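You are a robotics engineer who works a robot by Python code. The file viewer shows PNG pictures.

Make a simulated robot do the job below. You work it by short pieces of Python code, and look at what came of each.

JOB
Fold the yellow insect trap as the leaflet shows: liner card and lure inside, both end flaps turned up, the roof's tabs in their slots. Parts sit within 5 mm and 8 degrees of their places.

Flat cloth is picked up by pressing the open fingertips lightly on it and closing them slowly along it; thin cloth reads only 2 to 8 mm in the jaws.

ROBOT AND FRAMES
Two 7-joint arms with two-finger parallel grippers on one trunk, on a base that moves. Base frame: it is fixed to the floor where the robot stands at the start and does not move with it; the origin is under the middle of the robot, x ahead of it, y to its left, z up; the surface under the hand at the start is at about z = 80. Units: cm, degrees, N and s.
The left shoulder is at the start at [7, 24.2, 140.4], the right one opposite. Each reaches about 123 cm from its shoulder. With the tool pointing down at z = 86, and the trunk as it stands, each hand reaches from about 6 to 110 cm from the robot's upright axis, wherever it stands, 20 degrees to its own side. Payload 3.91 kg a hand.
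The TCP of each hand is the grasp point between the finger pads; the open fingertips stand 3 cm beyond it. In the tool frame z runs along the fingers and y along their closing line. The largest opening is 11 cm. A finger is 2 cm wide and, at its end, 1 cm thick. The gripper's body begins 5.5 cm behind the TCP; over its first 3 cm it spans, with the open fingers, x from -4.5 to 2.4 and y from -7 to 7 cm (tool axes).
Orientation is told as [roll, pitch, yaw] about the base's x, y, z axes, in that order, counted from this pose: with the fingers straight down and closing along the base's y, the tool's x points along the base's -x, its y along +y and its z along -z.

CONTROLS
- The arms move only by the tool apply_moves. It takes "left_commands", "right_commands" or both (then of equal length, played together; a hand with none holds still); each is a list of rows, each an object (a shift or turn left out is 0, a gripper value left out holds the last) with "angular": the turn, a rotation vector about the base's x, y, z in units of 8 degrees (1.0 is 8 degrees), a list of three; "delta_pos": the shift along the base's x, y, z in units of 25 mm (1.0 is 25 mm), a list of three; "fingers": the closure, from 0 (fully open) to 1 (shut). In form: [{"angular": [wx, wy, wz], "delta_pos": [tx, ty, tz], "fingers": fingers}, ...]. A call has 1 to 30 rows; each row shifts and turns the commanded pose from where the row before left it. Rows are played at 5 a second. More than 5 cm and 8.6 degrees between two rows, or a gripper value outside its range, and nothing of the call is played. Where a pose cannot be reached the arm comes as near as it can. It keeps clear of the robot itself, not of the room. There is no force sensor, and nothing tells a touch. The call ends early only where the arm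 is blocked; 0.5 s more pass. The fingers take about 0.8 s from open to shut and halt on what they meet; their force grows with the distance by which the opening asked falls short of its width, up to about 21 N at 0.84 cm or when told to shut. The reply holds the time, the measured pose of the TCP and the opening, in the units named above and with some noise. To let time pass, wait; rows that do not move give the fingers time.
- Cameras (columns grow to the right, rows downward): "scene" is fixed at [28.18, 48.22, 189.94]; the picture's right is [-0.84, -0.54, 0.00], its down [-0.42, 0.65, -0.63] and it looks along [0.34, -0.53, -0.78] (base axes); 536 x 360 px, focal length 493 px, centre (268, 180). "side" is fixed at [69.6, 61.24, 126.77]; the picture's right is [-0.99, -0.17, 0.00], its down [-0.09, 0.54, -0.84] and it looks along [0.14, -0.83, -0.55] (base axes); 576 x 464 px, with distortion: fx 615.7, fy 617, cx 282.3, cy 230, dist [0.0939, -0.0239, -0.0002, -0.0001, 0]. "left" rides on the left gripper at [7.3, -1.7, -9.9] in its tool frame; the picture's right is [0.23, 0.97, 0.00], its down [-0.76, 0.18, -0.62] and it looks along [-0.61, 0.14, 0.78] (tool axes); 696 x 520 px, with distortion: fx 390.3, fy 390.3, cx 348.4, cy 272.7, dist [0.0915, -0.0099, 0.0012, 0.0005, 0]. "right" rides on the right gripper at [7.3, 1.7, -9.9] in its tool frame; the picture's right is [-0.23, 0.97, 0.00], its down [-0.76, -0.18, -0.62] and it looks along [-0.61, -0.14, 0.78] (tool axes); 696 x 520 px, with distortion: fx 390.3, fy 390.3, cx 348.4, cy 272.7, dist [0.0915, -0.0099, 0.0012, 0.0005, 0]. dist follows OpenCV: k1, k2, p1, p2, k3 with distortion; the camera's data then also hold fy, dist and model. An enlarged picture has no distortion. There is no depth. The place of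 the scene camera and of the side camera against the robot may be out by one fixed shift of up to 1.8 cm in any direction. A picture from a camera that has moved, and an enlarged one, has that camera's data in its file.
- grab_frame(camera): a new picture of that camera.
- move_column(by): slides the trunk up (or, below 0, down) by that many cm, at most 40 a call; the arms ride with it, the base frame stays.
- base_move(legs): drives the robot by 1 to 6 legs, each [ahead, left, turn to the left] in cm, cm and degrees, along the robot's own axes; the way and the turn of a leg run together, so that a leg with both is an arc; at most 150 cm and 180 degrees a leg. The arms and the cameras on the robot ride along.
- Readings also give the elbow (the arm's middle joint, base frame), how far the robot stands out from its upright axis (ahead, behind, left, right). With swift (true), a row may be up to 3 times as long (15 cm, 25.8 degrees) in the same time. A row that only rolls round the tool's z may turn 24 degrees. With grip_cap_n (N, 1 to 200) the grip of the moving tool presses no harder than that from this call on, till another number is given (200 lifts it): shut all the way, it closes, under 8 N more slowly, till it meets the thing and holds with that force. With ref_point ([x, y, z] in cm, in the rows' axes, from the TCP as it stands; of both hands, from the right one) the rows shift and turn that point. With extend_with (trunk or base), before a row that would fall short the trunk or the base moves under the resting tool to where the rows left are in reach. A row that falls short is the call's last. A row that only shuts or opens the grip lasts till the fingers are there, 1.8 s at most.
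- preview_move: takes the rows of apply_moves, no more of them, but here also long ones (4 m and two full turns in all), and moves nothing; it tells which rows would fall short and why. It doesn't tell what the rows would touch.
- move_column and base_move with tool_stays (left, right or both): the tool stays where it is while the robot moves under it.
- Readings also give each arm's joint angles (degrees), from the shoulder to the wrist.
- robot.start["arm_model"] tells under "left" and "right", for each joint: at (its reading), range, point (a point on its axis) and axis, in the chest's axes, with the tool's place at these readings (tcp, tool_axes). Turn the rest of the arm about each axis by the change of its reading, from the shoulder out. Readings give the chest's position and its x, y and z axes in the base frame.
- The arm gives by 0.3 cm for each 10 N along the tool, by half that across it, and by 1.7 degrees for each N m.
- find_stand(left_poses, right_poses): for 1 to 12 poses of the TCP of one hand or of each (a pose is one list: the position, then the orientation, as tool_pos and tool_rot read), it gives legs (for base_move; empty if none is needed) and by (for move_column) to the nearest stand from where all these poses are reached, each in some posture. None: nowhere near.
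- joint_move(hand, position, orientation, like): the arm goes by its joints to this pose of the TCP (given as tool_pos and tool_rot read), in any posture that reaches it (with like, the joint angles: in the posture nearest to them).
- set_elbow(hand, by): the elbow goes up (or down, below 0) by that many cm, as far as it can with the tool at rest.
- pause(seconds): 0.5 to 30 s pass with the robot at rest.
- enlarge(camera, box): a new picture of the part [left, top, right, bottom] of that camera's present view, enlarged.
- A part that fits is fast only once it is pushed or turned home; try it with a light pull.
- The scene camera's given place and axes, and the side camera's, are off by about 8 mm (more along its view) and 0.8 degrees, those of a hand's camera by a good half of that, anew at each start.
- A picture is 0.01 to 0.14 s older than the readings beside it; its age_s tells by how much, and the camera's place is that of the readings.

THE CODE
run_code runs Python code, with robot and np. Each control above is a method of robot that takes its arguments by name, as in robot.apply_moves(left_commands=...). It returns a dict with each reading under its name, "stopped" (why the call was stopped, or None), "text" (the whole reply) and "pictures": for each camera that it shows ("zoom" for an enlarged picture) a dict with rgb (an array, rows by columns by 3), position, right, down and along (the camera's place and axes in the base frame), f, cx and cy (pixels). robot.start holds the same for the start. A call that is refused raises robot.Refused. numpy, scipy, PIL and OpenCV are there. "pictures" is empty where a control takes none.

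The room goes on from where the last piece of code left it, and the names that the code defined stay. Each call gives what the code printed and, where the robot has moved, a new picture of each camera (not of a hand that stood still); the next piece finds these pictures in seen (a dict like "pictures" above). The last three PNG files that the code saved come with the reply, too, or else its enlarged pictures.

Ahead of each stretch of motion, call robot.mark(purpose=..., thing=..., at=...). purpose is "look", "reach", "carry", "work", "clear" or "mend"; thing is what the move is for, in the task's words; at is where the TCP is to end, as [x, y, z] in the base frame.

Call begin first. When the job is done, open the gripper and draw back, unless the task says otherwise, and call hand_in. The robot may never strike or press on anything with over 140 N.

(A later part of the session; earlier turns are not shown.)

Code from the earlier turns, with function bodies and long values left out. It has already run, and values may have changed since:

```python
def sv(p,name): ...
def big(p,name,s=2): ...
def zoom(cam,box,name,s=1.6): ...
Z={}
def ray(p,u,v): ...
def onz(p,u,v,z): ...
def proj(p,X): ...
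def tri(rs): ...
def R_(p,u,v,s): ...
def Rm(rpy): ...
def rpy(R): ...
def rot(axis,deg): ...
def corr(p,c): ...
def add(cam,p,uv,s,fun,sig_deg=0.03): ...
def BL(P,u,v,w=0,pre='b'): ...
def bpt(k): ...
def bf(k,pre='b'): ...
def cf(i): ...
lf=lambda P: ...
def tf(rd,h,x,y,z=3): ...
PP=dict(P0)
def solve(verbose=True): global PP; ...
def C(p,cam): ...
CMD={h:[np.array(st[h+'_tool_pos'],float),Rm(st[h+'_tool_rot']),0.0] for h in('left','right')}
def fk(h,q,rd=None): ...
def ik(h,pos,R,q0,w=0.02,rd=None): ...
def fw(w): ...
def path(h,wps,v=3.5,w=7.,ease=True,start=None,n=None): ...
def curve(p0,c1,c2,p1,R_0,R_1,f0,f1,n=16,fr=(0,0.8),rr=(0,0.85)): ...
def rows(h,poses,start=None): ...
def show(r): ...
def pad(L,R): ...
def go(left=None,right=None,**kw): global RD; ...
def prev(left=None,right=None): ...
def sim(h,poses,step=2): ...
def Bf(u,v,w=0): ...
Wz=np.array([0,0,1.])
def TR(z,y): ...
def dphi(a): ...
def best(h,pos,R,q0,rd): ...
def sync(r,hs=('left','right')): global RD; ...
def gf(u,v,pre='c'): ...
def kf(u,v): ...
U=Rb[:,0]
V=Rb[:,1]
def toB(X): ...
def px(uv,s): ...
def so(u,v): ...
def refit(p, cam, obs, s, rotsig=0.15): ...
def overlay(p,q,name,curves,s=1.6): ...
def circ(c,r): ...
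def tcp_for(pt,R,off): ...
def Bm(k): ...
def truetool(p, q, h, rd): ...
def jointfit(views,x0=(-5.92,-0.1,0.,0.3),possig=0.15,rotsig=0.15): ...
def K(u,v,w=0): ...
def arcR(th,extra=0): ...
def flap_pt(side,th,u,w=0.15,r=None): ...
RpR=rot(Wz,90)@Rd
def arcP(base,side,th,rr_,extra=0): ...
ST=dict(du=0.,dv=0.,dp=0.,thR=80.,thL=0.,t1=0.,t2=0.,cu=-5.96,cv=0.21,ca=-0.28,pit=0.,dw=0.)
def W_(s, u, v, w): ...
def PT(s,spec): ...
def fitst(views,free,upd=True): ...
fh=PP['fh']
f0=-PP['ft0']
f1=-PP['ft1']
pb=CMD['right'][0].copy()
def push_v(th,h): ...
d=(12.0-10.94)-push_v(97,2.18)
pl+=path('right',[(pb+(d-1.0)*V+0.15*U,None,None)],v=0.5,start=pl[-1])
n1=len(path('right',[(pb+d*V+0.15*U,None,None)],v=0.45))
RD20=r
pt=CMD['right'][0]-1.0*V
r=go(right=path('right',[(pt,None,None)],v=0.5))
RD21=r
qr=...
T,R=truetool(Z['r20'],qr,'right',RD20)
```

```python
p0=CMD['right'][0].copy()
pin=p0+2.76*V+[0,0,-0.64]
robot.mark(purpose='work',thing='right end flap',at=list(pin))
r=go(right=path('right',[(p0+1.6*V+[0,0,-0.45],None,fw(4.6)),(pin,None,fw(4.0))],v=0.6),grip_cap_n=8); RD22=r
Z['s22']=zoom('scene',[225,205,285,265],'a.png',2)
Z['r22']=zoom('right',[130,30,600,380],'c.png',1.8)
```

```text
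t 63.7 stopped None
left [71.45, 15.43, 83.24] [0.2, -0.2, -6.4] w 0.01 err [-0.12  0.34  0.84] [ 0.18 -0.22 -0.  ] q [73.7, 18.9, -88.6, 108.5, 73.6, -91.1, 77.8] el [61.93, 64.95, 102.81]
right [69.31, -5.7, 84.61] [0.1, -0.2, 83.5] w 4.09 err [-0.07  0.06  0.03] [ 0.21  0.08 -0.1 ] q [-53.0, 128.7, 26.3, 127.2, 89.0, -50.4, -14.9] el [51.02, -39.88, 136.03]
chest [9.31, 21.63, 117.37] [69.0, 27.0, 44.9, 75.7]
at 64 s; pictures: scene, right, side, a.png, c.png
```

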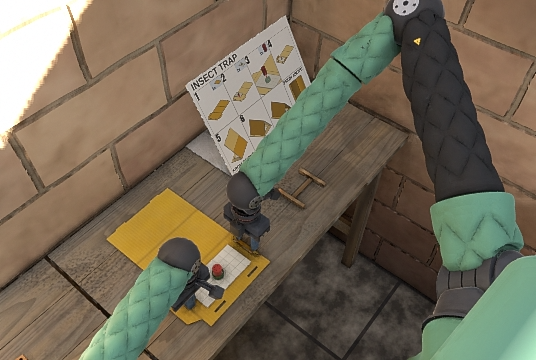

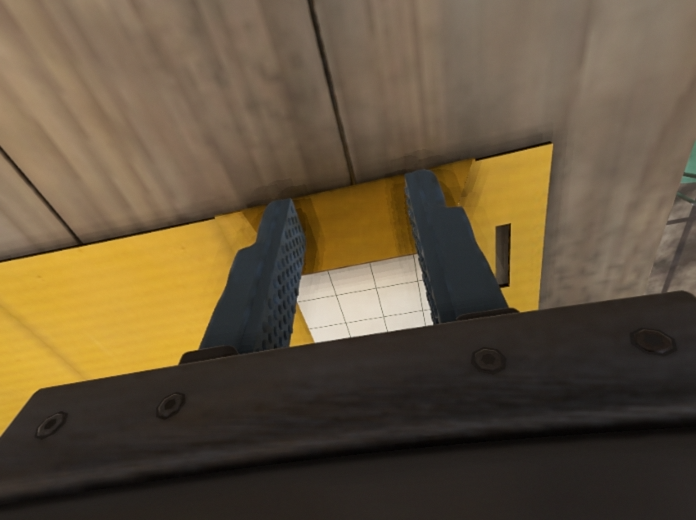

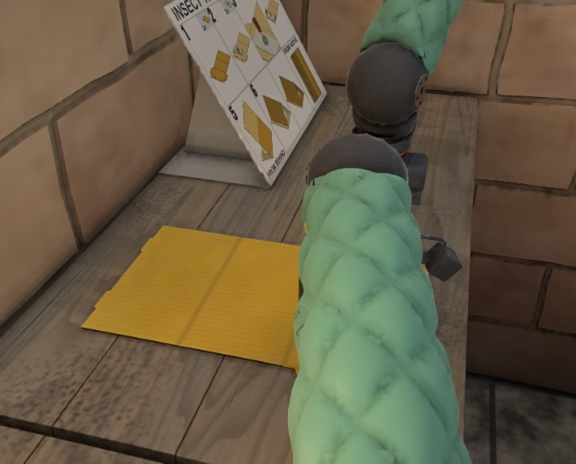

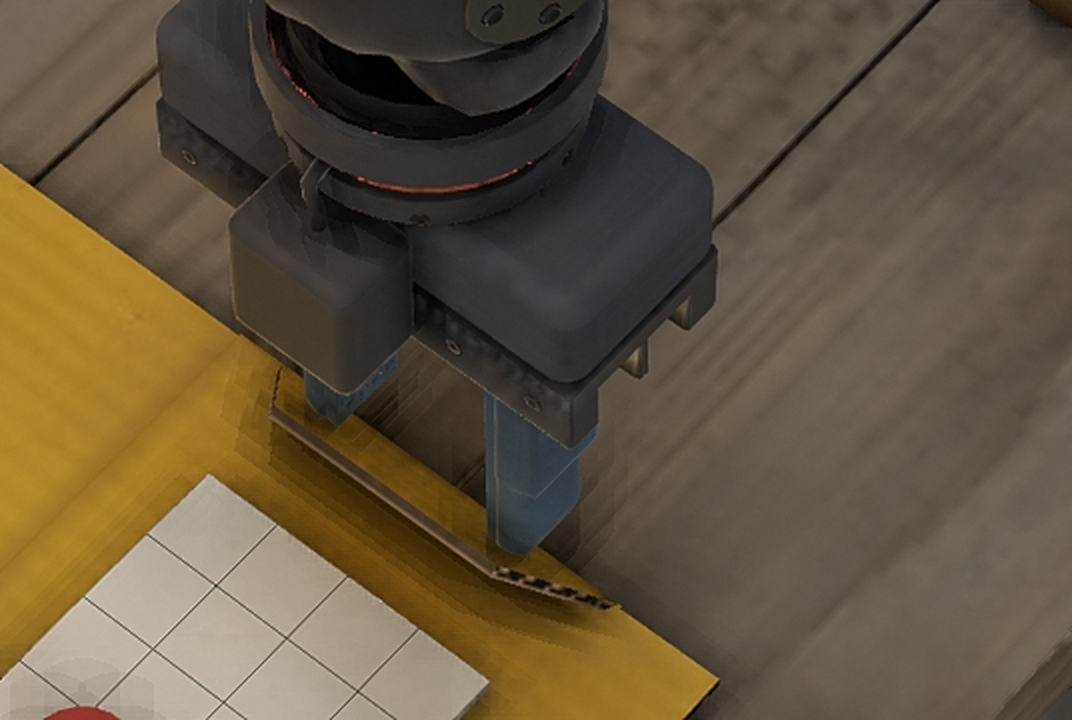

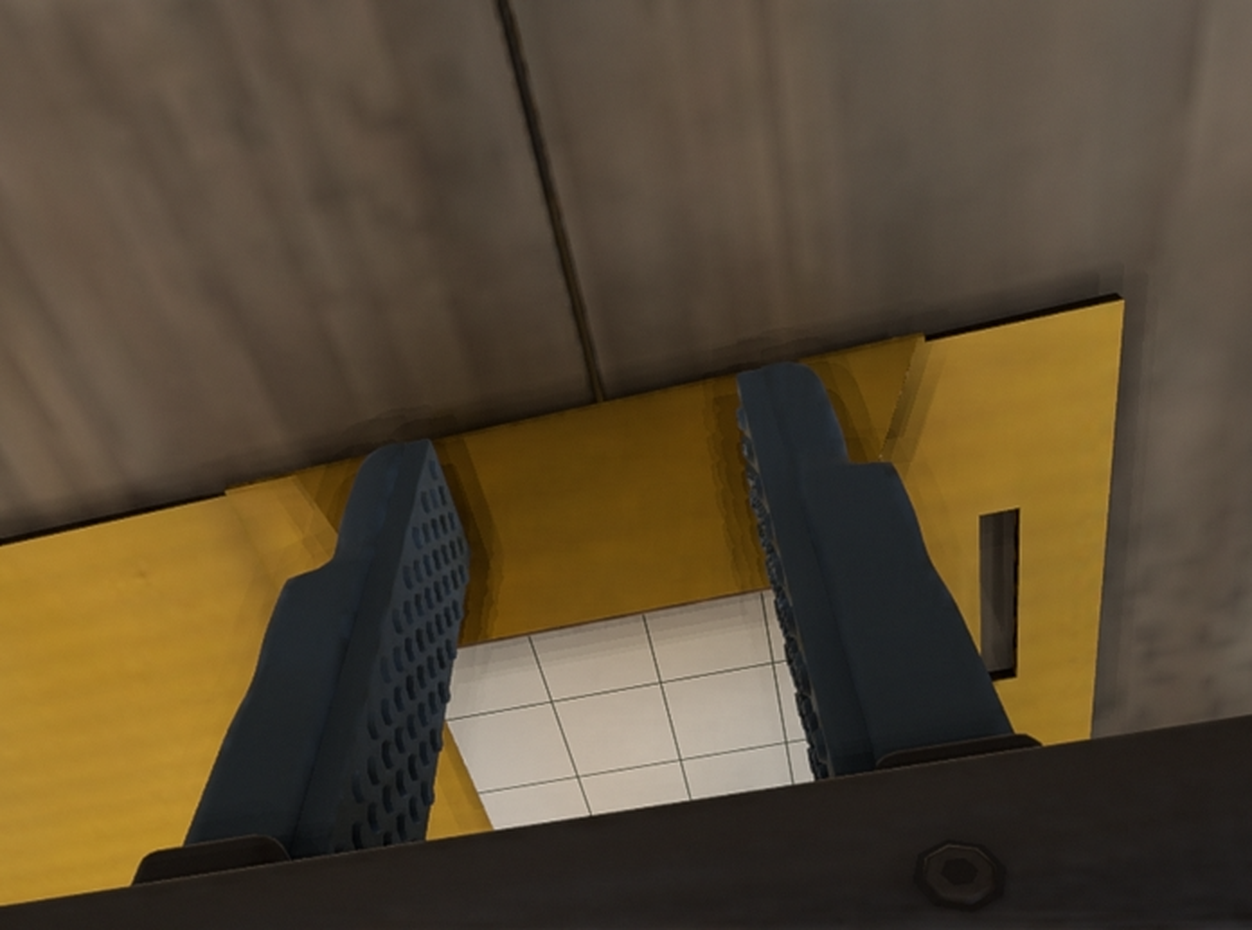

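```python
ST['thR']=130
fitst([(Z['s22'],'scene',[(('R',f0,fh,.15),(270,418)),(('R',f1,fh,.15),(490,575))],2)],['thR'])
pt=CMD['right'][0]-2.9*V
robot.mark(purpose='clear',thing='right end flap',at=list(pt))
r=go(right=path('right',[(pt,None,None)],v=0.9)); RD23=r
Z['s23']=zoom('scene',[225,205,285,265],'a.png',2)
Z['r23']=zoom('right',[130,30,600,380],'c.png',1.8)
```

```text
{'thR': (130.61, 0.73)} rms 0.43 []
t 65.2 stopped None
left [71.45, 15.43, 83.24] [0.2, -0.2, -6.4] w 0.01 err [-0.12  0.34  0.84] [ 0.18 -0.22 -0.  ] q [73.7, 18.9, -88.6, 108.5, 73.6, -91.0, 77.8] el [61.93, 64.95, 102.81]
right [69.04, -8.67, 84.6] [-0.1, -0.3, 83.1] w 4.02 err [-0.02 -0.03  0.02] [ 0.29 -0.13 -0.5 ] q [-51.0, 125.5, 23.8, 127.2, 88.4, -51.1, -17.7] el [48.53, -42.4, 135.3]
chest [9.31, 21.62, 117.37] [69.0, 27.0, 44.8, 77.8]
at 65 s; pictures: scene, right, side, a.png, c.png
```

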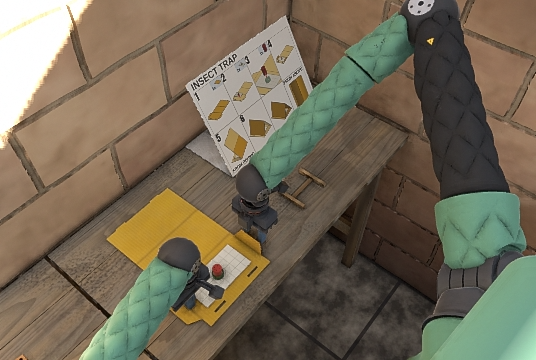

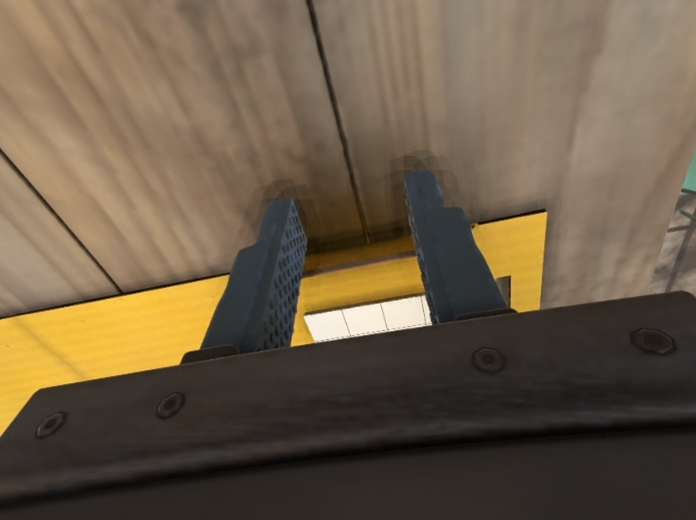

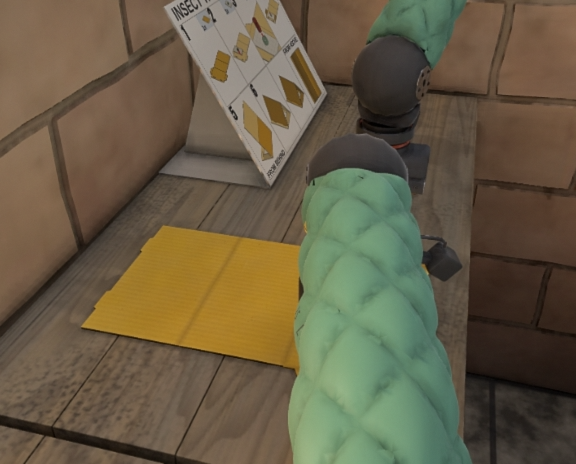

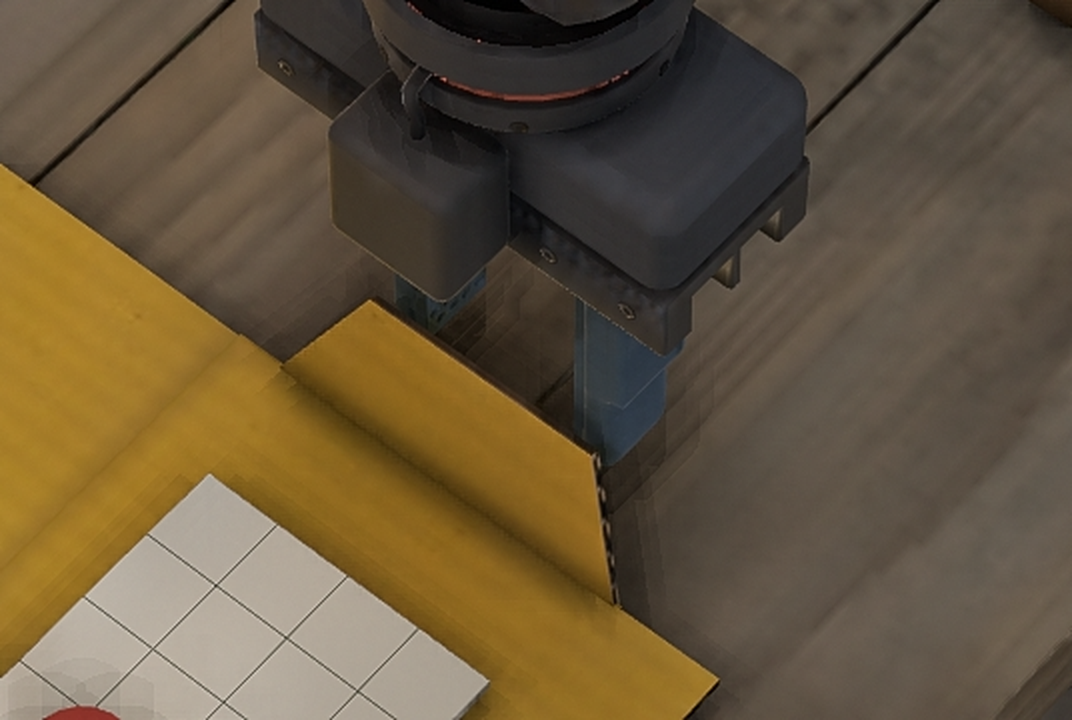

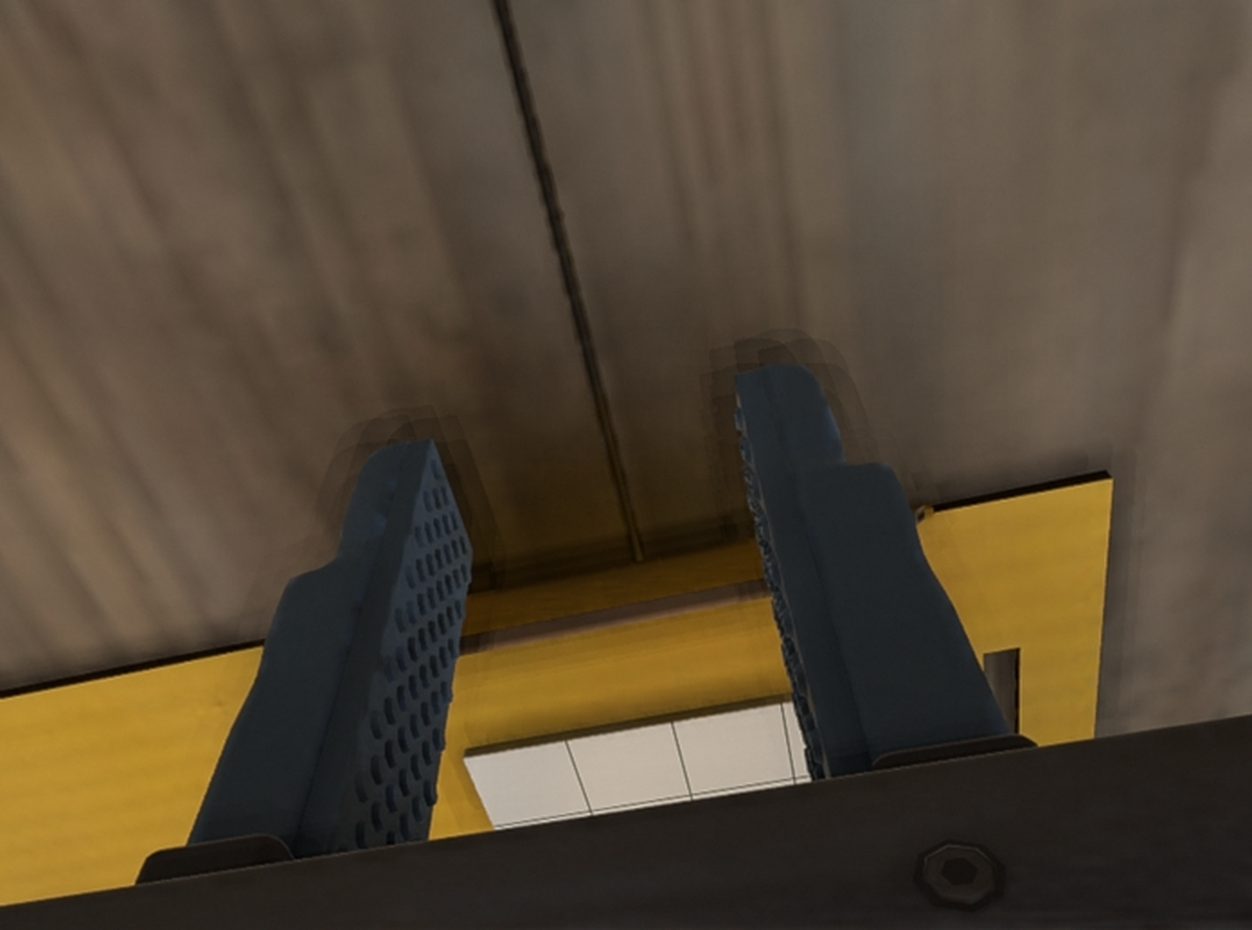

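```python
ST['thR']=65
qs,qr=fitst([(Z['s23'],'scene',[(('R',f0,fh,.15),(372,299)),(('R',f1,fh,.15),(593,455))],2),
 (Z['r23'],'right',[(('B','nearR'),(1112,479)),(('K',4,-8),(464,757)),(('K',2,-8),(567,741)),(('K',0,-8),(673,722)),(('K',-2,-8),(781,704))],1.8)],['thR'])
T,R=truetool(Z['r23'],qr,'right',RD23); print('finger inner tip edge',toB(T+R@[-1,0,3]), 'flap outer top',toB(PT(ST,('R',-6,fh,-.15))))
Z['lf6']=zoom('scene',[243,112,277,142],'a.png',2.4); Z['lf7']=zoom('scene',[264,96,298,124],'b.png',2.4); Z['lf5']=zoom('side',[236,100,284,170],'c.png',2.6)
```

```text
{'thR': (65.39, 0.96)} rms 0.46 [array([-0.15, -0.17,  0.05,  0.13, -0.1 , -0.06])]
finger inner tip edge [ -5.76 -12.92   1.39] flap outer top [ -5.77 -12.4    2.67]
at 65 s; pictures: a.png, b.png, c.png
```

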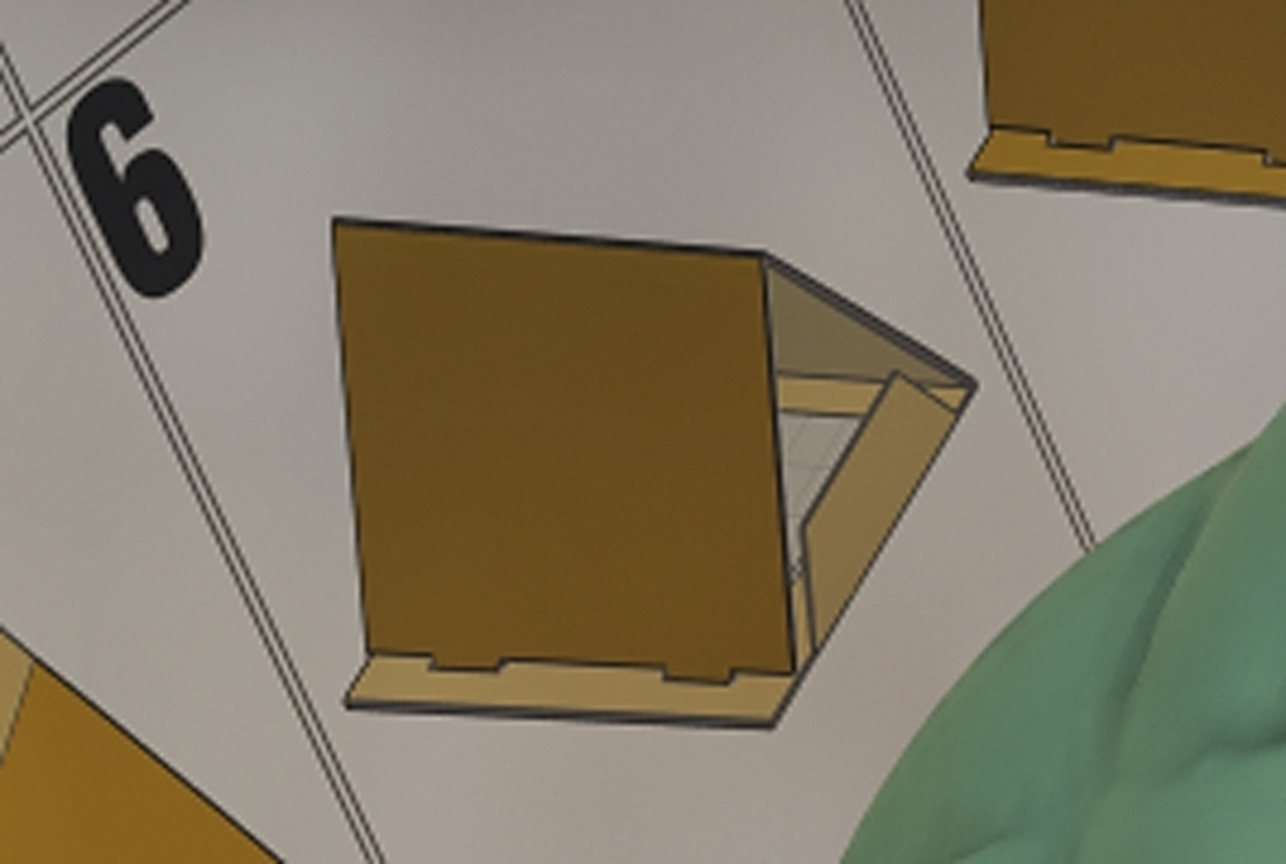

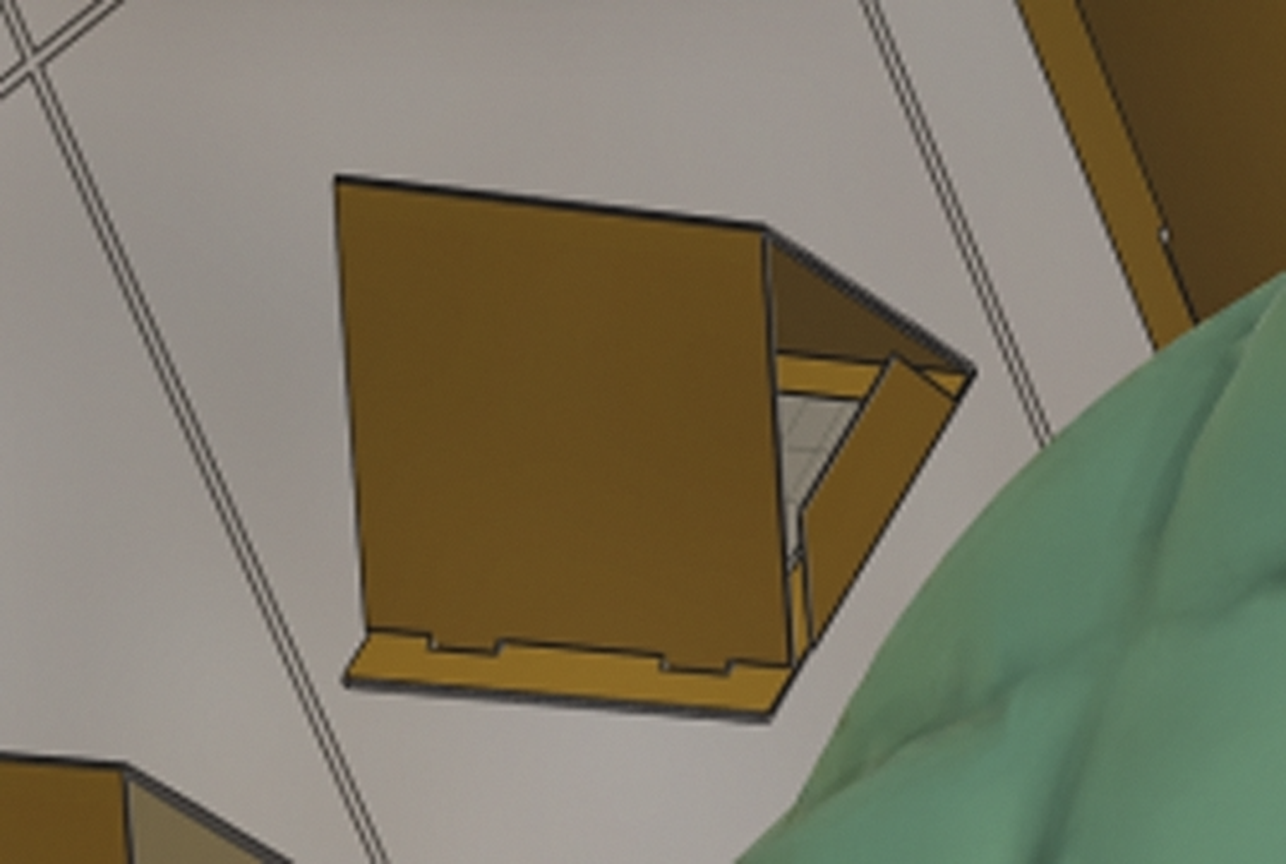

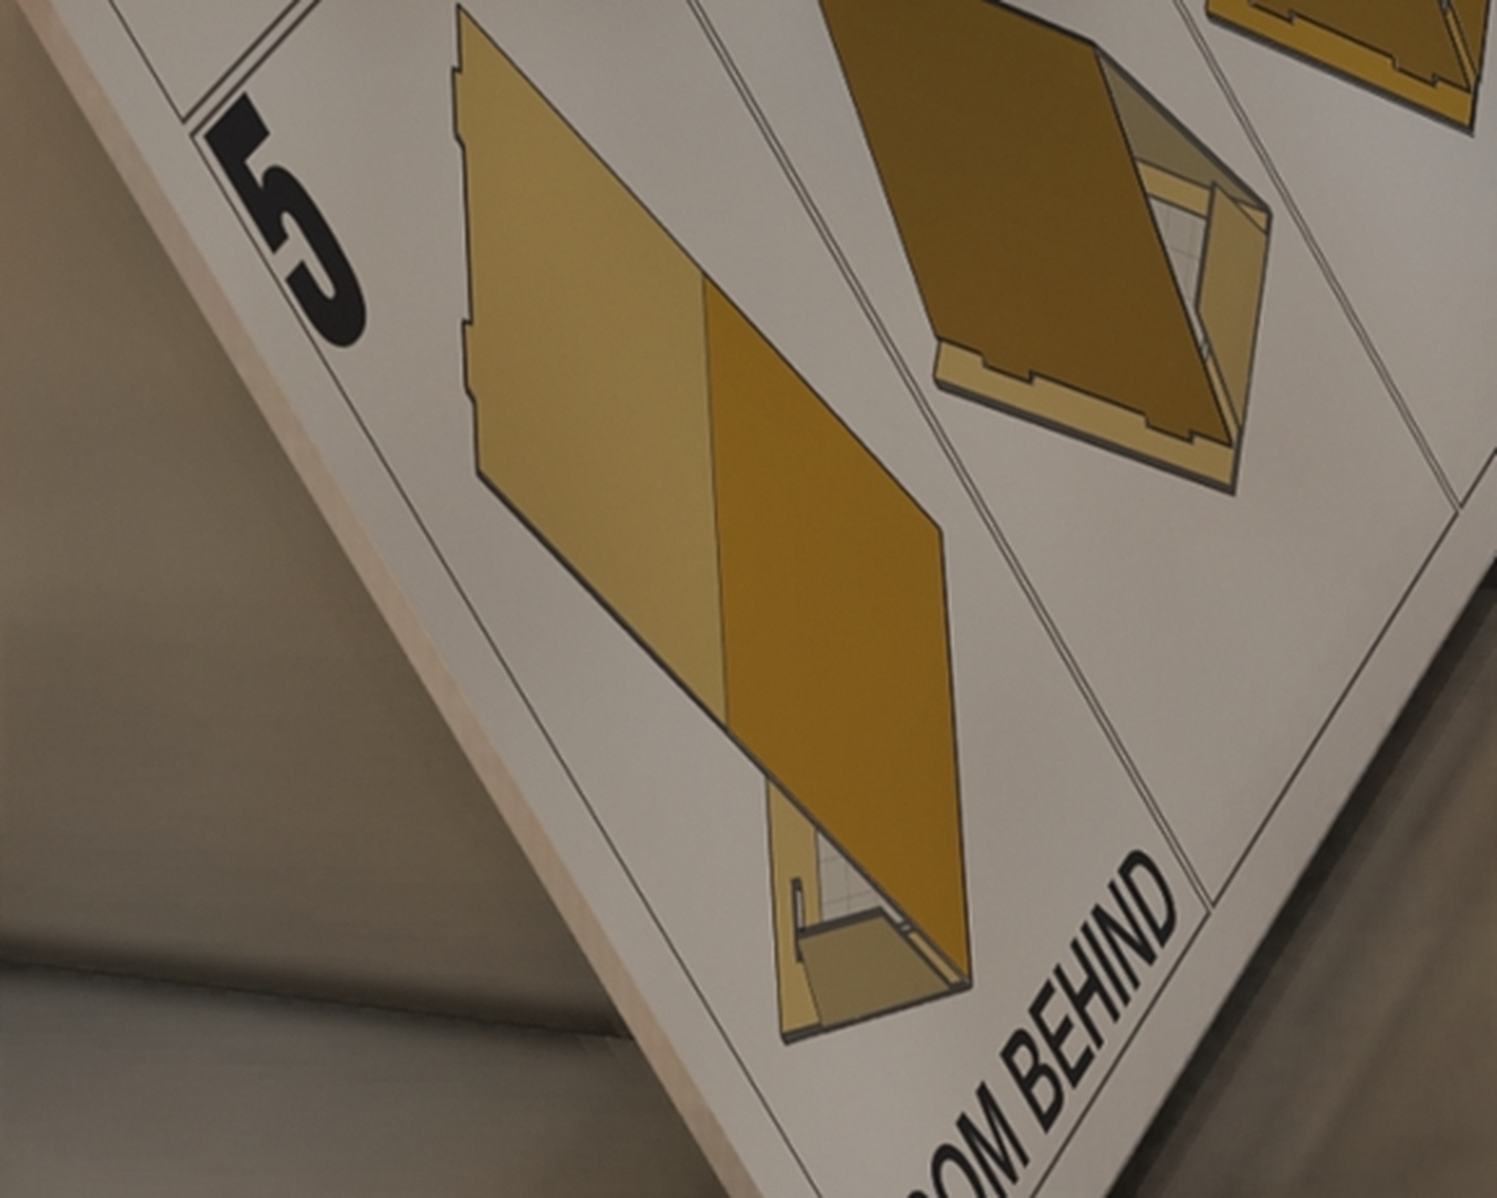

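```python
p0=CMD['right'][0].copy()
def fR(vo,h): return p0+(1.98-vo)*V+Wz*(h-1.54)
robot.mark(purpose='work',thing='right end flap',at=list(fR(-1.85,1.05)))
r=go(right=path('right',[(fR(-0.6,1.54),None,None),(fR(-1.4,1.35),None,None),(fR(-1.85,1.05),None,None)],v=0.8)); RD24=r
Z['s24']=zoom('scene',[225,205,285,265],'a.png',2)
r=go(right=path('right',[(fR(-1.3,1.45),None,None),(fR(-0.5,1.6),None,None),(fR(2.0,1.6),None,None)],v=1.1)); RD25=r
Z['s25']=zoom('scene',[225,205,285,265],'b.png',2)
Z['r25']=zoom('right',[130,30,600,380],'c.png',1.8)
```

```text
t 67.0 stopped None
left [71.45, 15.43, 83.24] [0.2, -0.2, -6.4] w 0.01 err [-0.12  0.34  0.84] [ 0.18 -0.22 -0.  ] q [73.8, 18.9, -88.6, 108.5, 73.6, -91.1, 77.8] el [62.09, 64.77, 102.63]
right [69.7, -4.91, 84.16] [0.0, -0.2, 83.2] w 4.03 err [ 0.22 -0.07  0.07] [ 0.2  -0.02 -0.4 ] q [-54.2, 129.9, 27.0, 127.0, 88.6, -50.0, -13.4] el [51.97, -39.29, 135.89]
chest [9.31, 21.64, 117.32] [69.0, 27.0, 44.9, 74.9]
t 68.4 stopped None
left [71.45, 15.42, 83.24] [0.2, -0.2, -6.4] w 0.01 err [-0.12  0.33  0.84] [ 0.18 -0.22 -0.  ] q [73.8, 18.9, -88.6, 108.5, 73.6, -91.1, 77.8] el [62.09, 64.77, 102.63]
right [69.21, -8.68, 84.77] [-0.1, -0.4, 83.2] w 4.02 err [ 0.16 -0.02  0.13] [ 0.39 -0.15 -0.4 ] q [-50.7, 125.2, 23.8, 127.3, 88.6, -51.3, -17.8] el [48.36, -42.77, 135.23]
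chest [9.3, 21.6, 117.33] [69.0, 27.0, 44.8, 77.9]
at 68 s; pictures: scene, side, a.png, b.png, c.png
```

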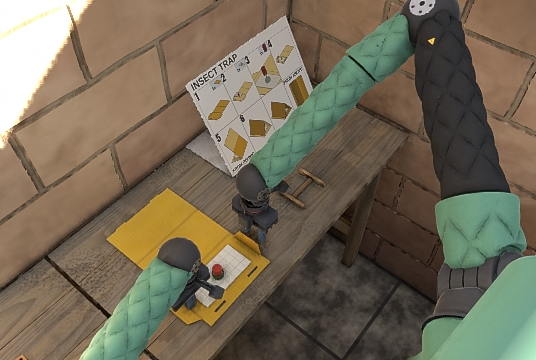

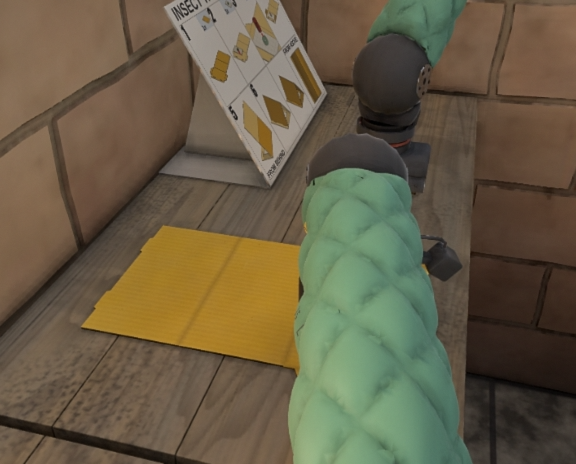

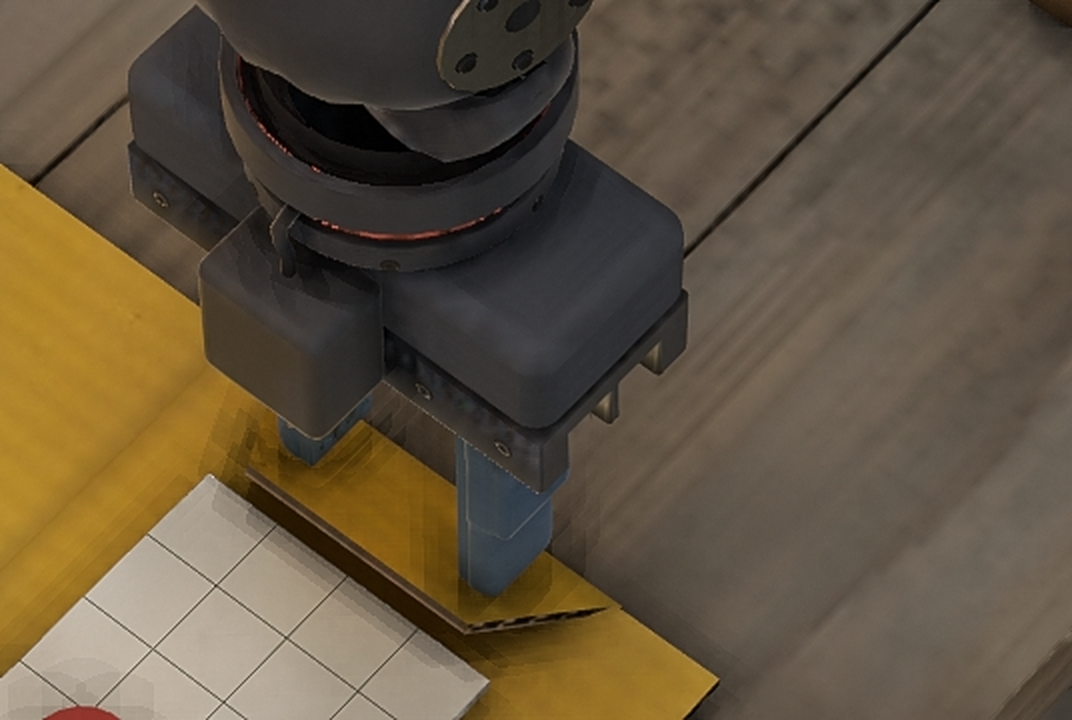

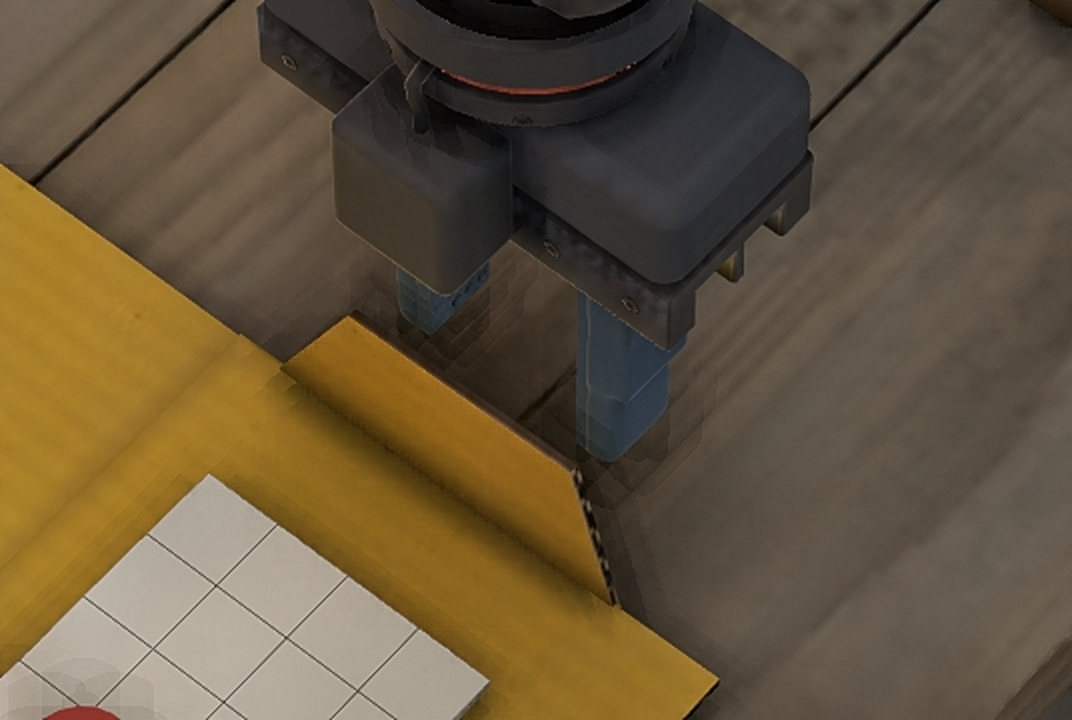

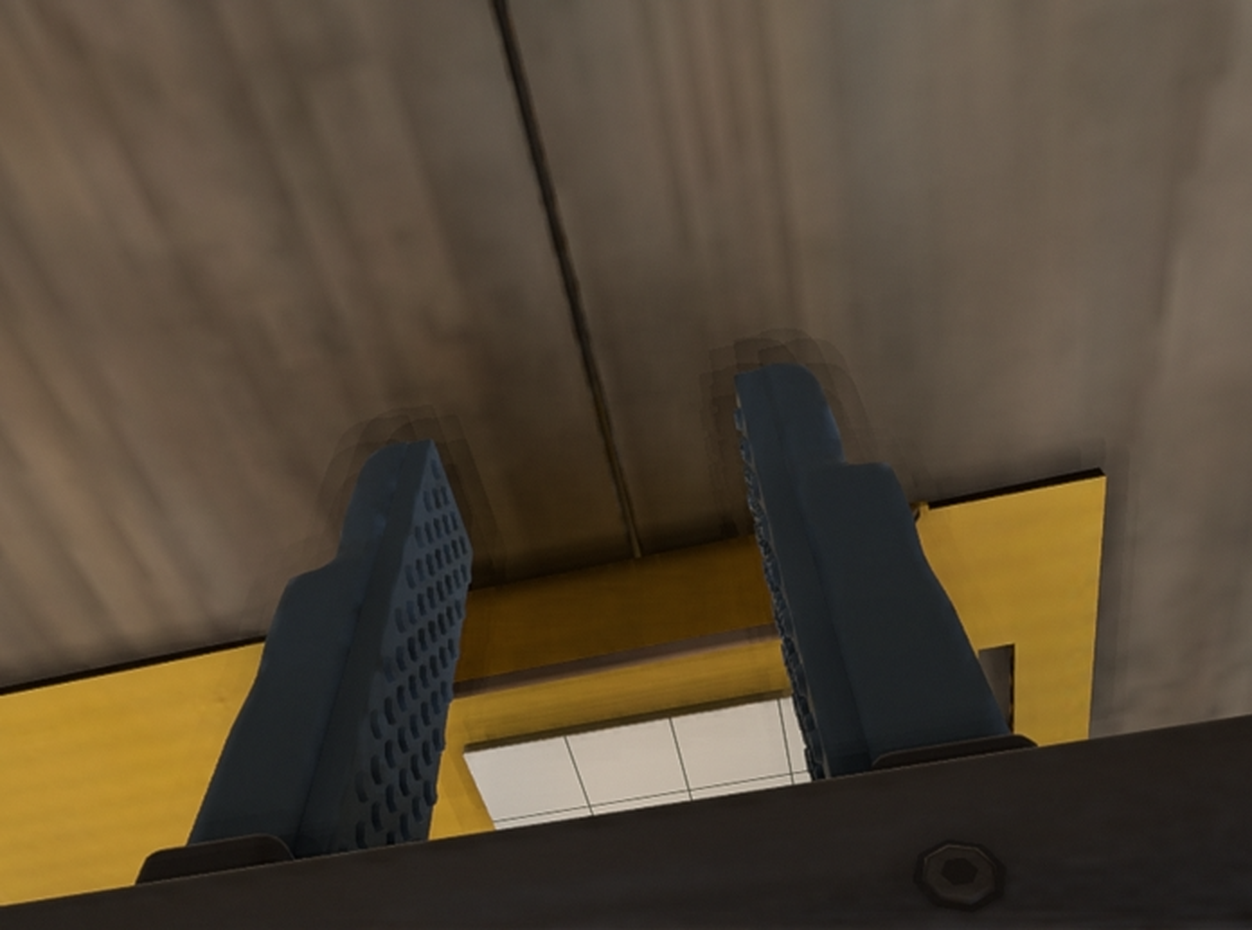

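```python
ST['thR']=155
fitst([(Z['s24'],'scene',[(('R',f0,fh,.15),(245,474)),(('R',f1,fh,.15),(466,634))],2)],['thR'])
ST['thR']=78
qs,qr=fitst([(Z['s25'],'scene',[(('R',f0,fh,.15),(350,316)),(('R',f1,fh,.15),(572,472))],2),
 (Z['r25'],'right',[(('B','nearR'),(1105,476)),(('K',4,-8),(463,753)),(('K',2,-8),(566,737)),(('K',0,-8),(671,718)),(('K',-2,-8),(779,700))],1.8)],['thR'])
T,R=truetool(Z['r25'],qr,'right',RD25); print('finger inner tip edge',toB(T+R@[-1,0,3]),toB(CMD['right'][0]+RpR@[-1,0,3]))
def model_curves(s):
    Wd=PP['W'];cv=[]
    for k in 'RL':
        for w in(.15,-.15): cv.append(([PT(s,(k,u,r_,w)) for u,r_ in[(-PP['fr0'],0),(f0,fh),(f1,fh),(-PP['fr1'],0)]],(0,255,255)))
    cv.append(([PT(s,('F',u,v)) for u,v in[(0,Wd),(-PP['Lf'],Wd),(-PP['Lf'],-Wd),(0,-Wd),(0,Wd)]],(255,255,255)))
    for sg in(1,-1): cv.append(([PT(s,('F',u,sg*v)) for u,v in[(-PP['s0'],PP['sv0']),(-PP['s1'],PP['sv0']),(-PP['s1'],PP['sv1']),(-PP['s0'],PP['sv1']),(-PP['s0'],PP['sv0'])]],(255,255,255)))
    cv.append(([PT(s,('K',u,v)) for u,v in[(4,8),(4,-8),(-4,-8),(-4,8),(4,8)]],(255,0,255)))
    W1=PP['W1'];L2=PP['L2'];tl=PP['tl']
    for w in(.15,-.15):
        cv.append(([PT(s,('1',d,v,w)) for d,v in[(0,W1),(PP['L1'],W1),(PP['L1'],-W1),(0,-W1)]],(0,255,0)))
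        e=[(0,W1),(L2,W1),(L2,PP['tv3']),(L2+tl,PP['tv2']),(L2+tl,PP['tv1']),(L2,PP['tv0'])]; e=e+[(d,-v) for d,v in e[::-1]]
        cv.append(([PT(s,('2',d,v,w)) for d,v in e],(255,0,0)))
    return [(np.concatenate([np.linspace(c[i],c[i+1],8) for i in range(len(c)-1)]),col) for c,col in cv]
overlay(Z['r25'],qr,'a.png',model_curves(ST),1.8)
```

```text
{'thR': (158.62, 0.96)} rms 0.57 []
{'thR': (78.66, 0.81)} rms 0.51 [array([-0.11, -0.12, -0.09,  0.13, -0.03, -0.  ])]
finger inner tip edge [ -5.85 -12.94   1.53] [ -5.85 -12.68   1.55]
at 68 s; pictures: a.png
```

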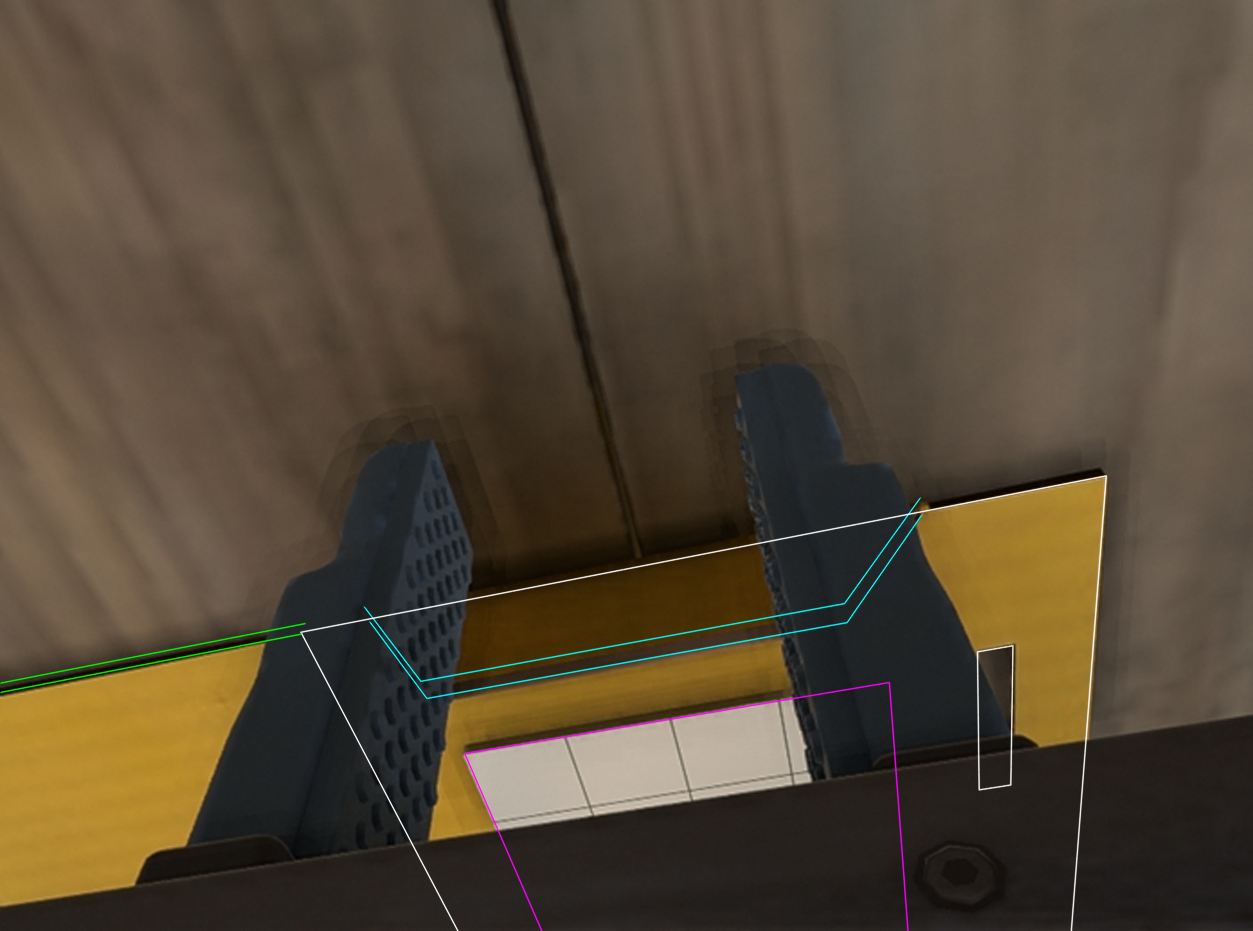

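```python
robot.mark(purpose='work',thing='right end flap',at=list(fR(-2.1,0.52)))
r=go(right=path('right',[(fR(-0.6,1.54),None,None),(fR(-1.5,1.3),None,None),(fR(-2.0,0.95),None,None),(fR(-2.1,0.52),None,None)],v=0.85)); RD26=r
Z['s26']=zoom('scene',[225,205,285,265],'a.png',2)
Z['r26']=zoom('right',[130,30,600,380],'c.png',1.8)
```

```text
t 70.2 stopped None
left [71.45, 15.42, 83.24] [0.2, -0.2, -6.4] w 0.01 err [-0.12  0.33  0.84] [ 0.18 -0.22 -0.  ] q [73.8, 18.9, -88.6, 108.5, 73.6, -91.1, 77.8] el [62.09, 64.77, 102.63]
right [69.55, -4.56, 83.68] [-0.1, -0.3, 83.3] w 4.02 err [0.04 0.03 0.12] [ 0.29 -0.13 -0.3 ] q [-54.8, 130.6, 26.9, 126.8, 88.1, -49.1, -12.6] el [52.4, -38.87, 135.79]
chest [9.31, 21.64, 117.33] [69.0, 27.0, 44.8, 74.4]
at 70 s; pictures: scene, right, side, a.png, c.png
```

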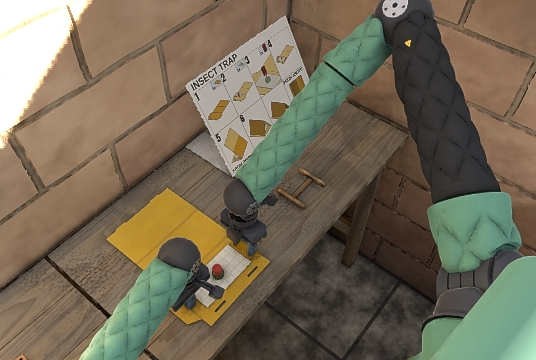

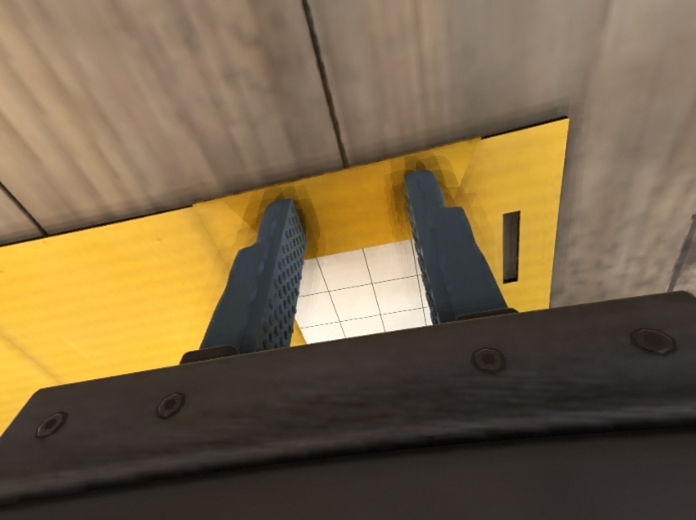

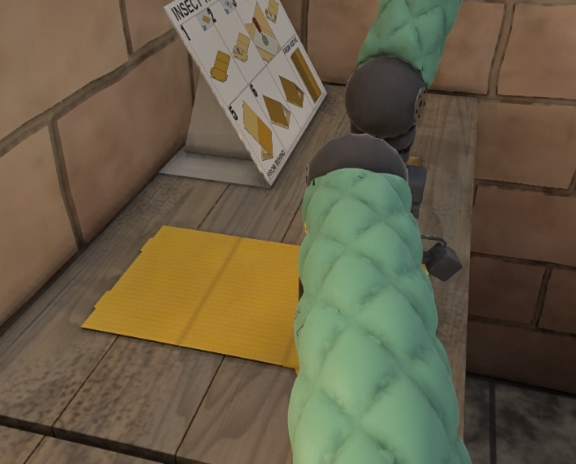

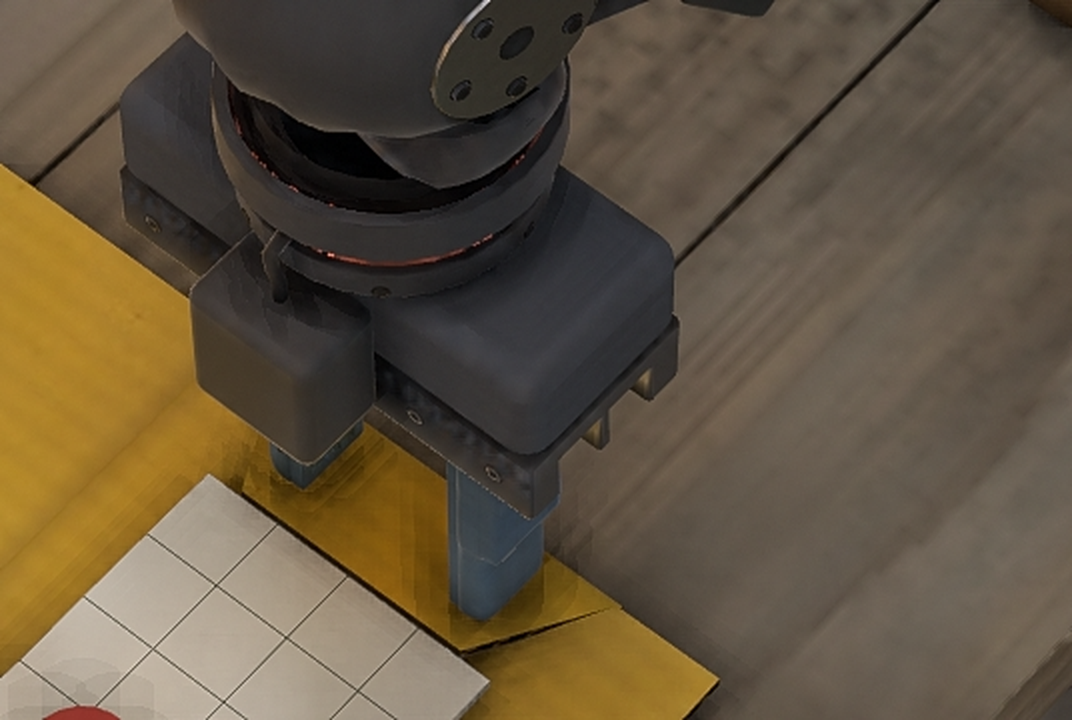

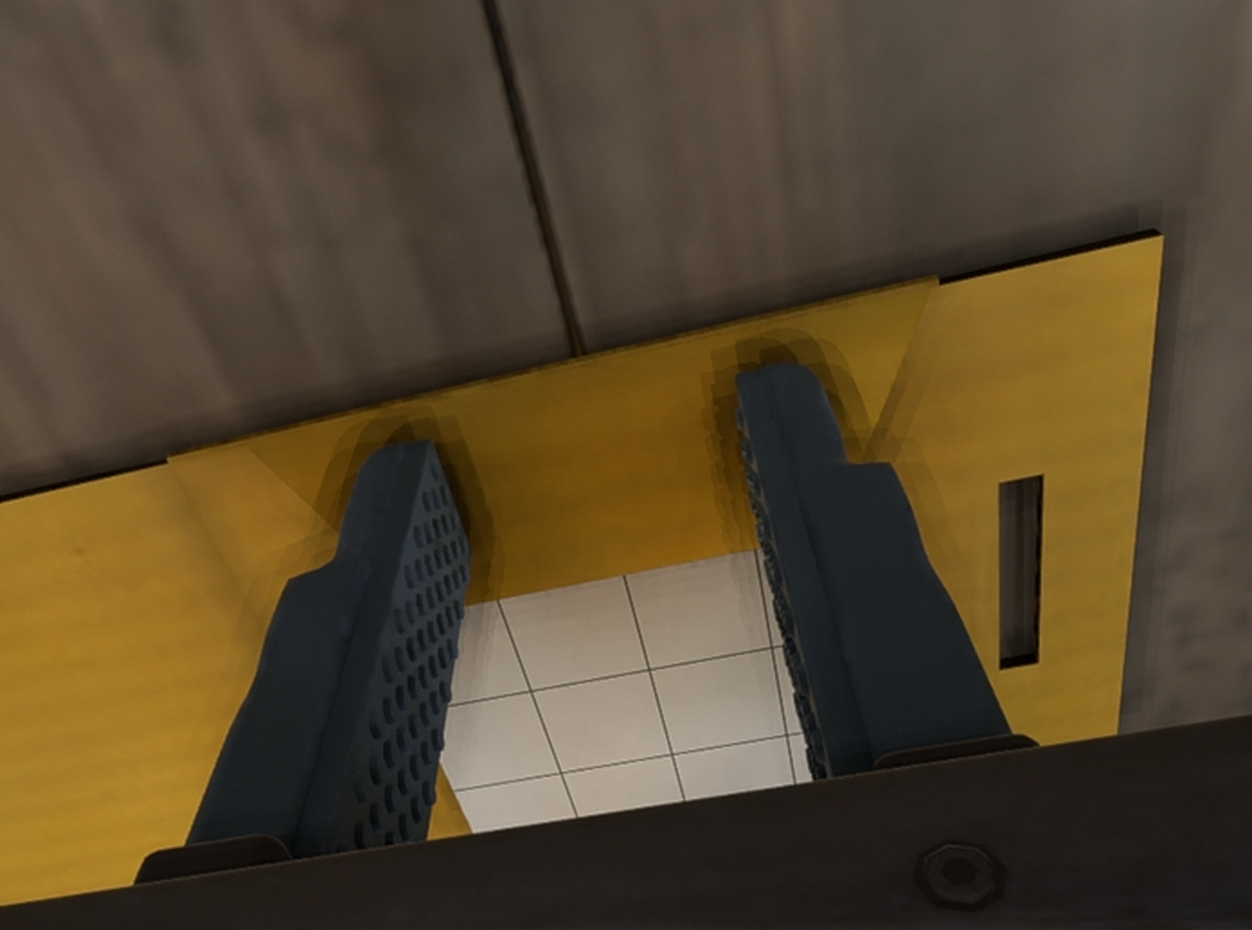

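```python
ST['thR']=172
fitst([(Z['s26'],'scene',[(('R',f0,fh,-.15),(244,491)),(('R',f1,fh,-.15),(465,651))],2)],['thR'])
extra=max(0,min(0.2,np.radians(177-ST['thR'])*2.1)); print(extra)
pl=[(fR(-2.1,0.52-extra),RpR,fw(4.0))]*2
pl+=path('right',[(fR(-1.95,1.1),None,None),(fR(-1.3,1.5),None,None),(fR(-0.5,1.6),None,None),(fR(1.2,1.7),None,None)],v=0.9,start=pl[-1])
robot.mark(purpose='work',thing='right end flap',at=list(pl[-1][0]))
r=go(right=pl); RD27=r
Z['s27']=zoom('scene',[225,205,285,265],'a.png',2)
Z['r27']=zoom('right',[130,30,600,380],'c.png',1.8)
```

```text
{'thR': (173.74, 1.13)} rms 0.68 []
0.1196631072249011
t 72.1 stopped None
left [71.45, 15.42, 83.24] [0.2, -0.2, -6.4] w 0.01 err [-0.12  0.33  0.84] [ 0.18 -0.22 -0.  ] q [73.7, 18.9, -88.6, 108.5, 73.6, -91.0, 77.8] el [62.05, 64.75, 103.05]
right [69.02, -7.89, 84.55] [-0.2, -0.3, 83.2] w 4.0 err [-0.12 -0.02 -0.19] [ 0.28 -0.23 -0.4 ] q [-51.4, 126.1, 24.5, 127.4, 88.5, -51.1, -16.8] el [49.02, -41.82, 135.85]
chest [9.31, 21.61, 117.38] [69.0, 27.0, 44.8, 77.4]
at 72 s; pictures: scene, right, side, a.png, c.png
```

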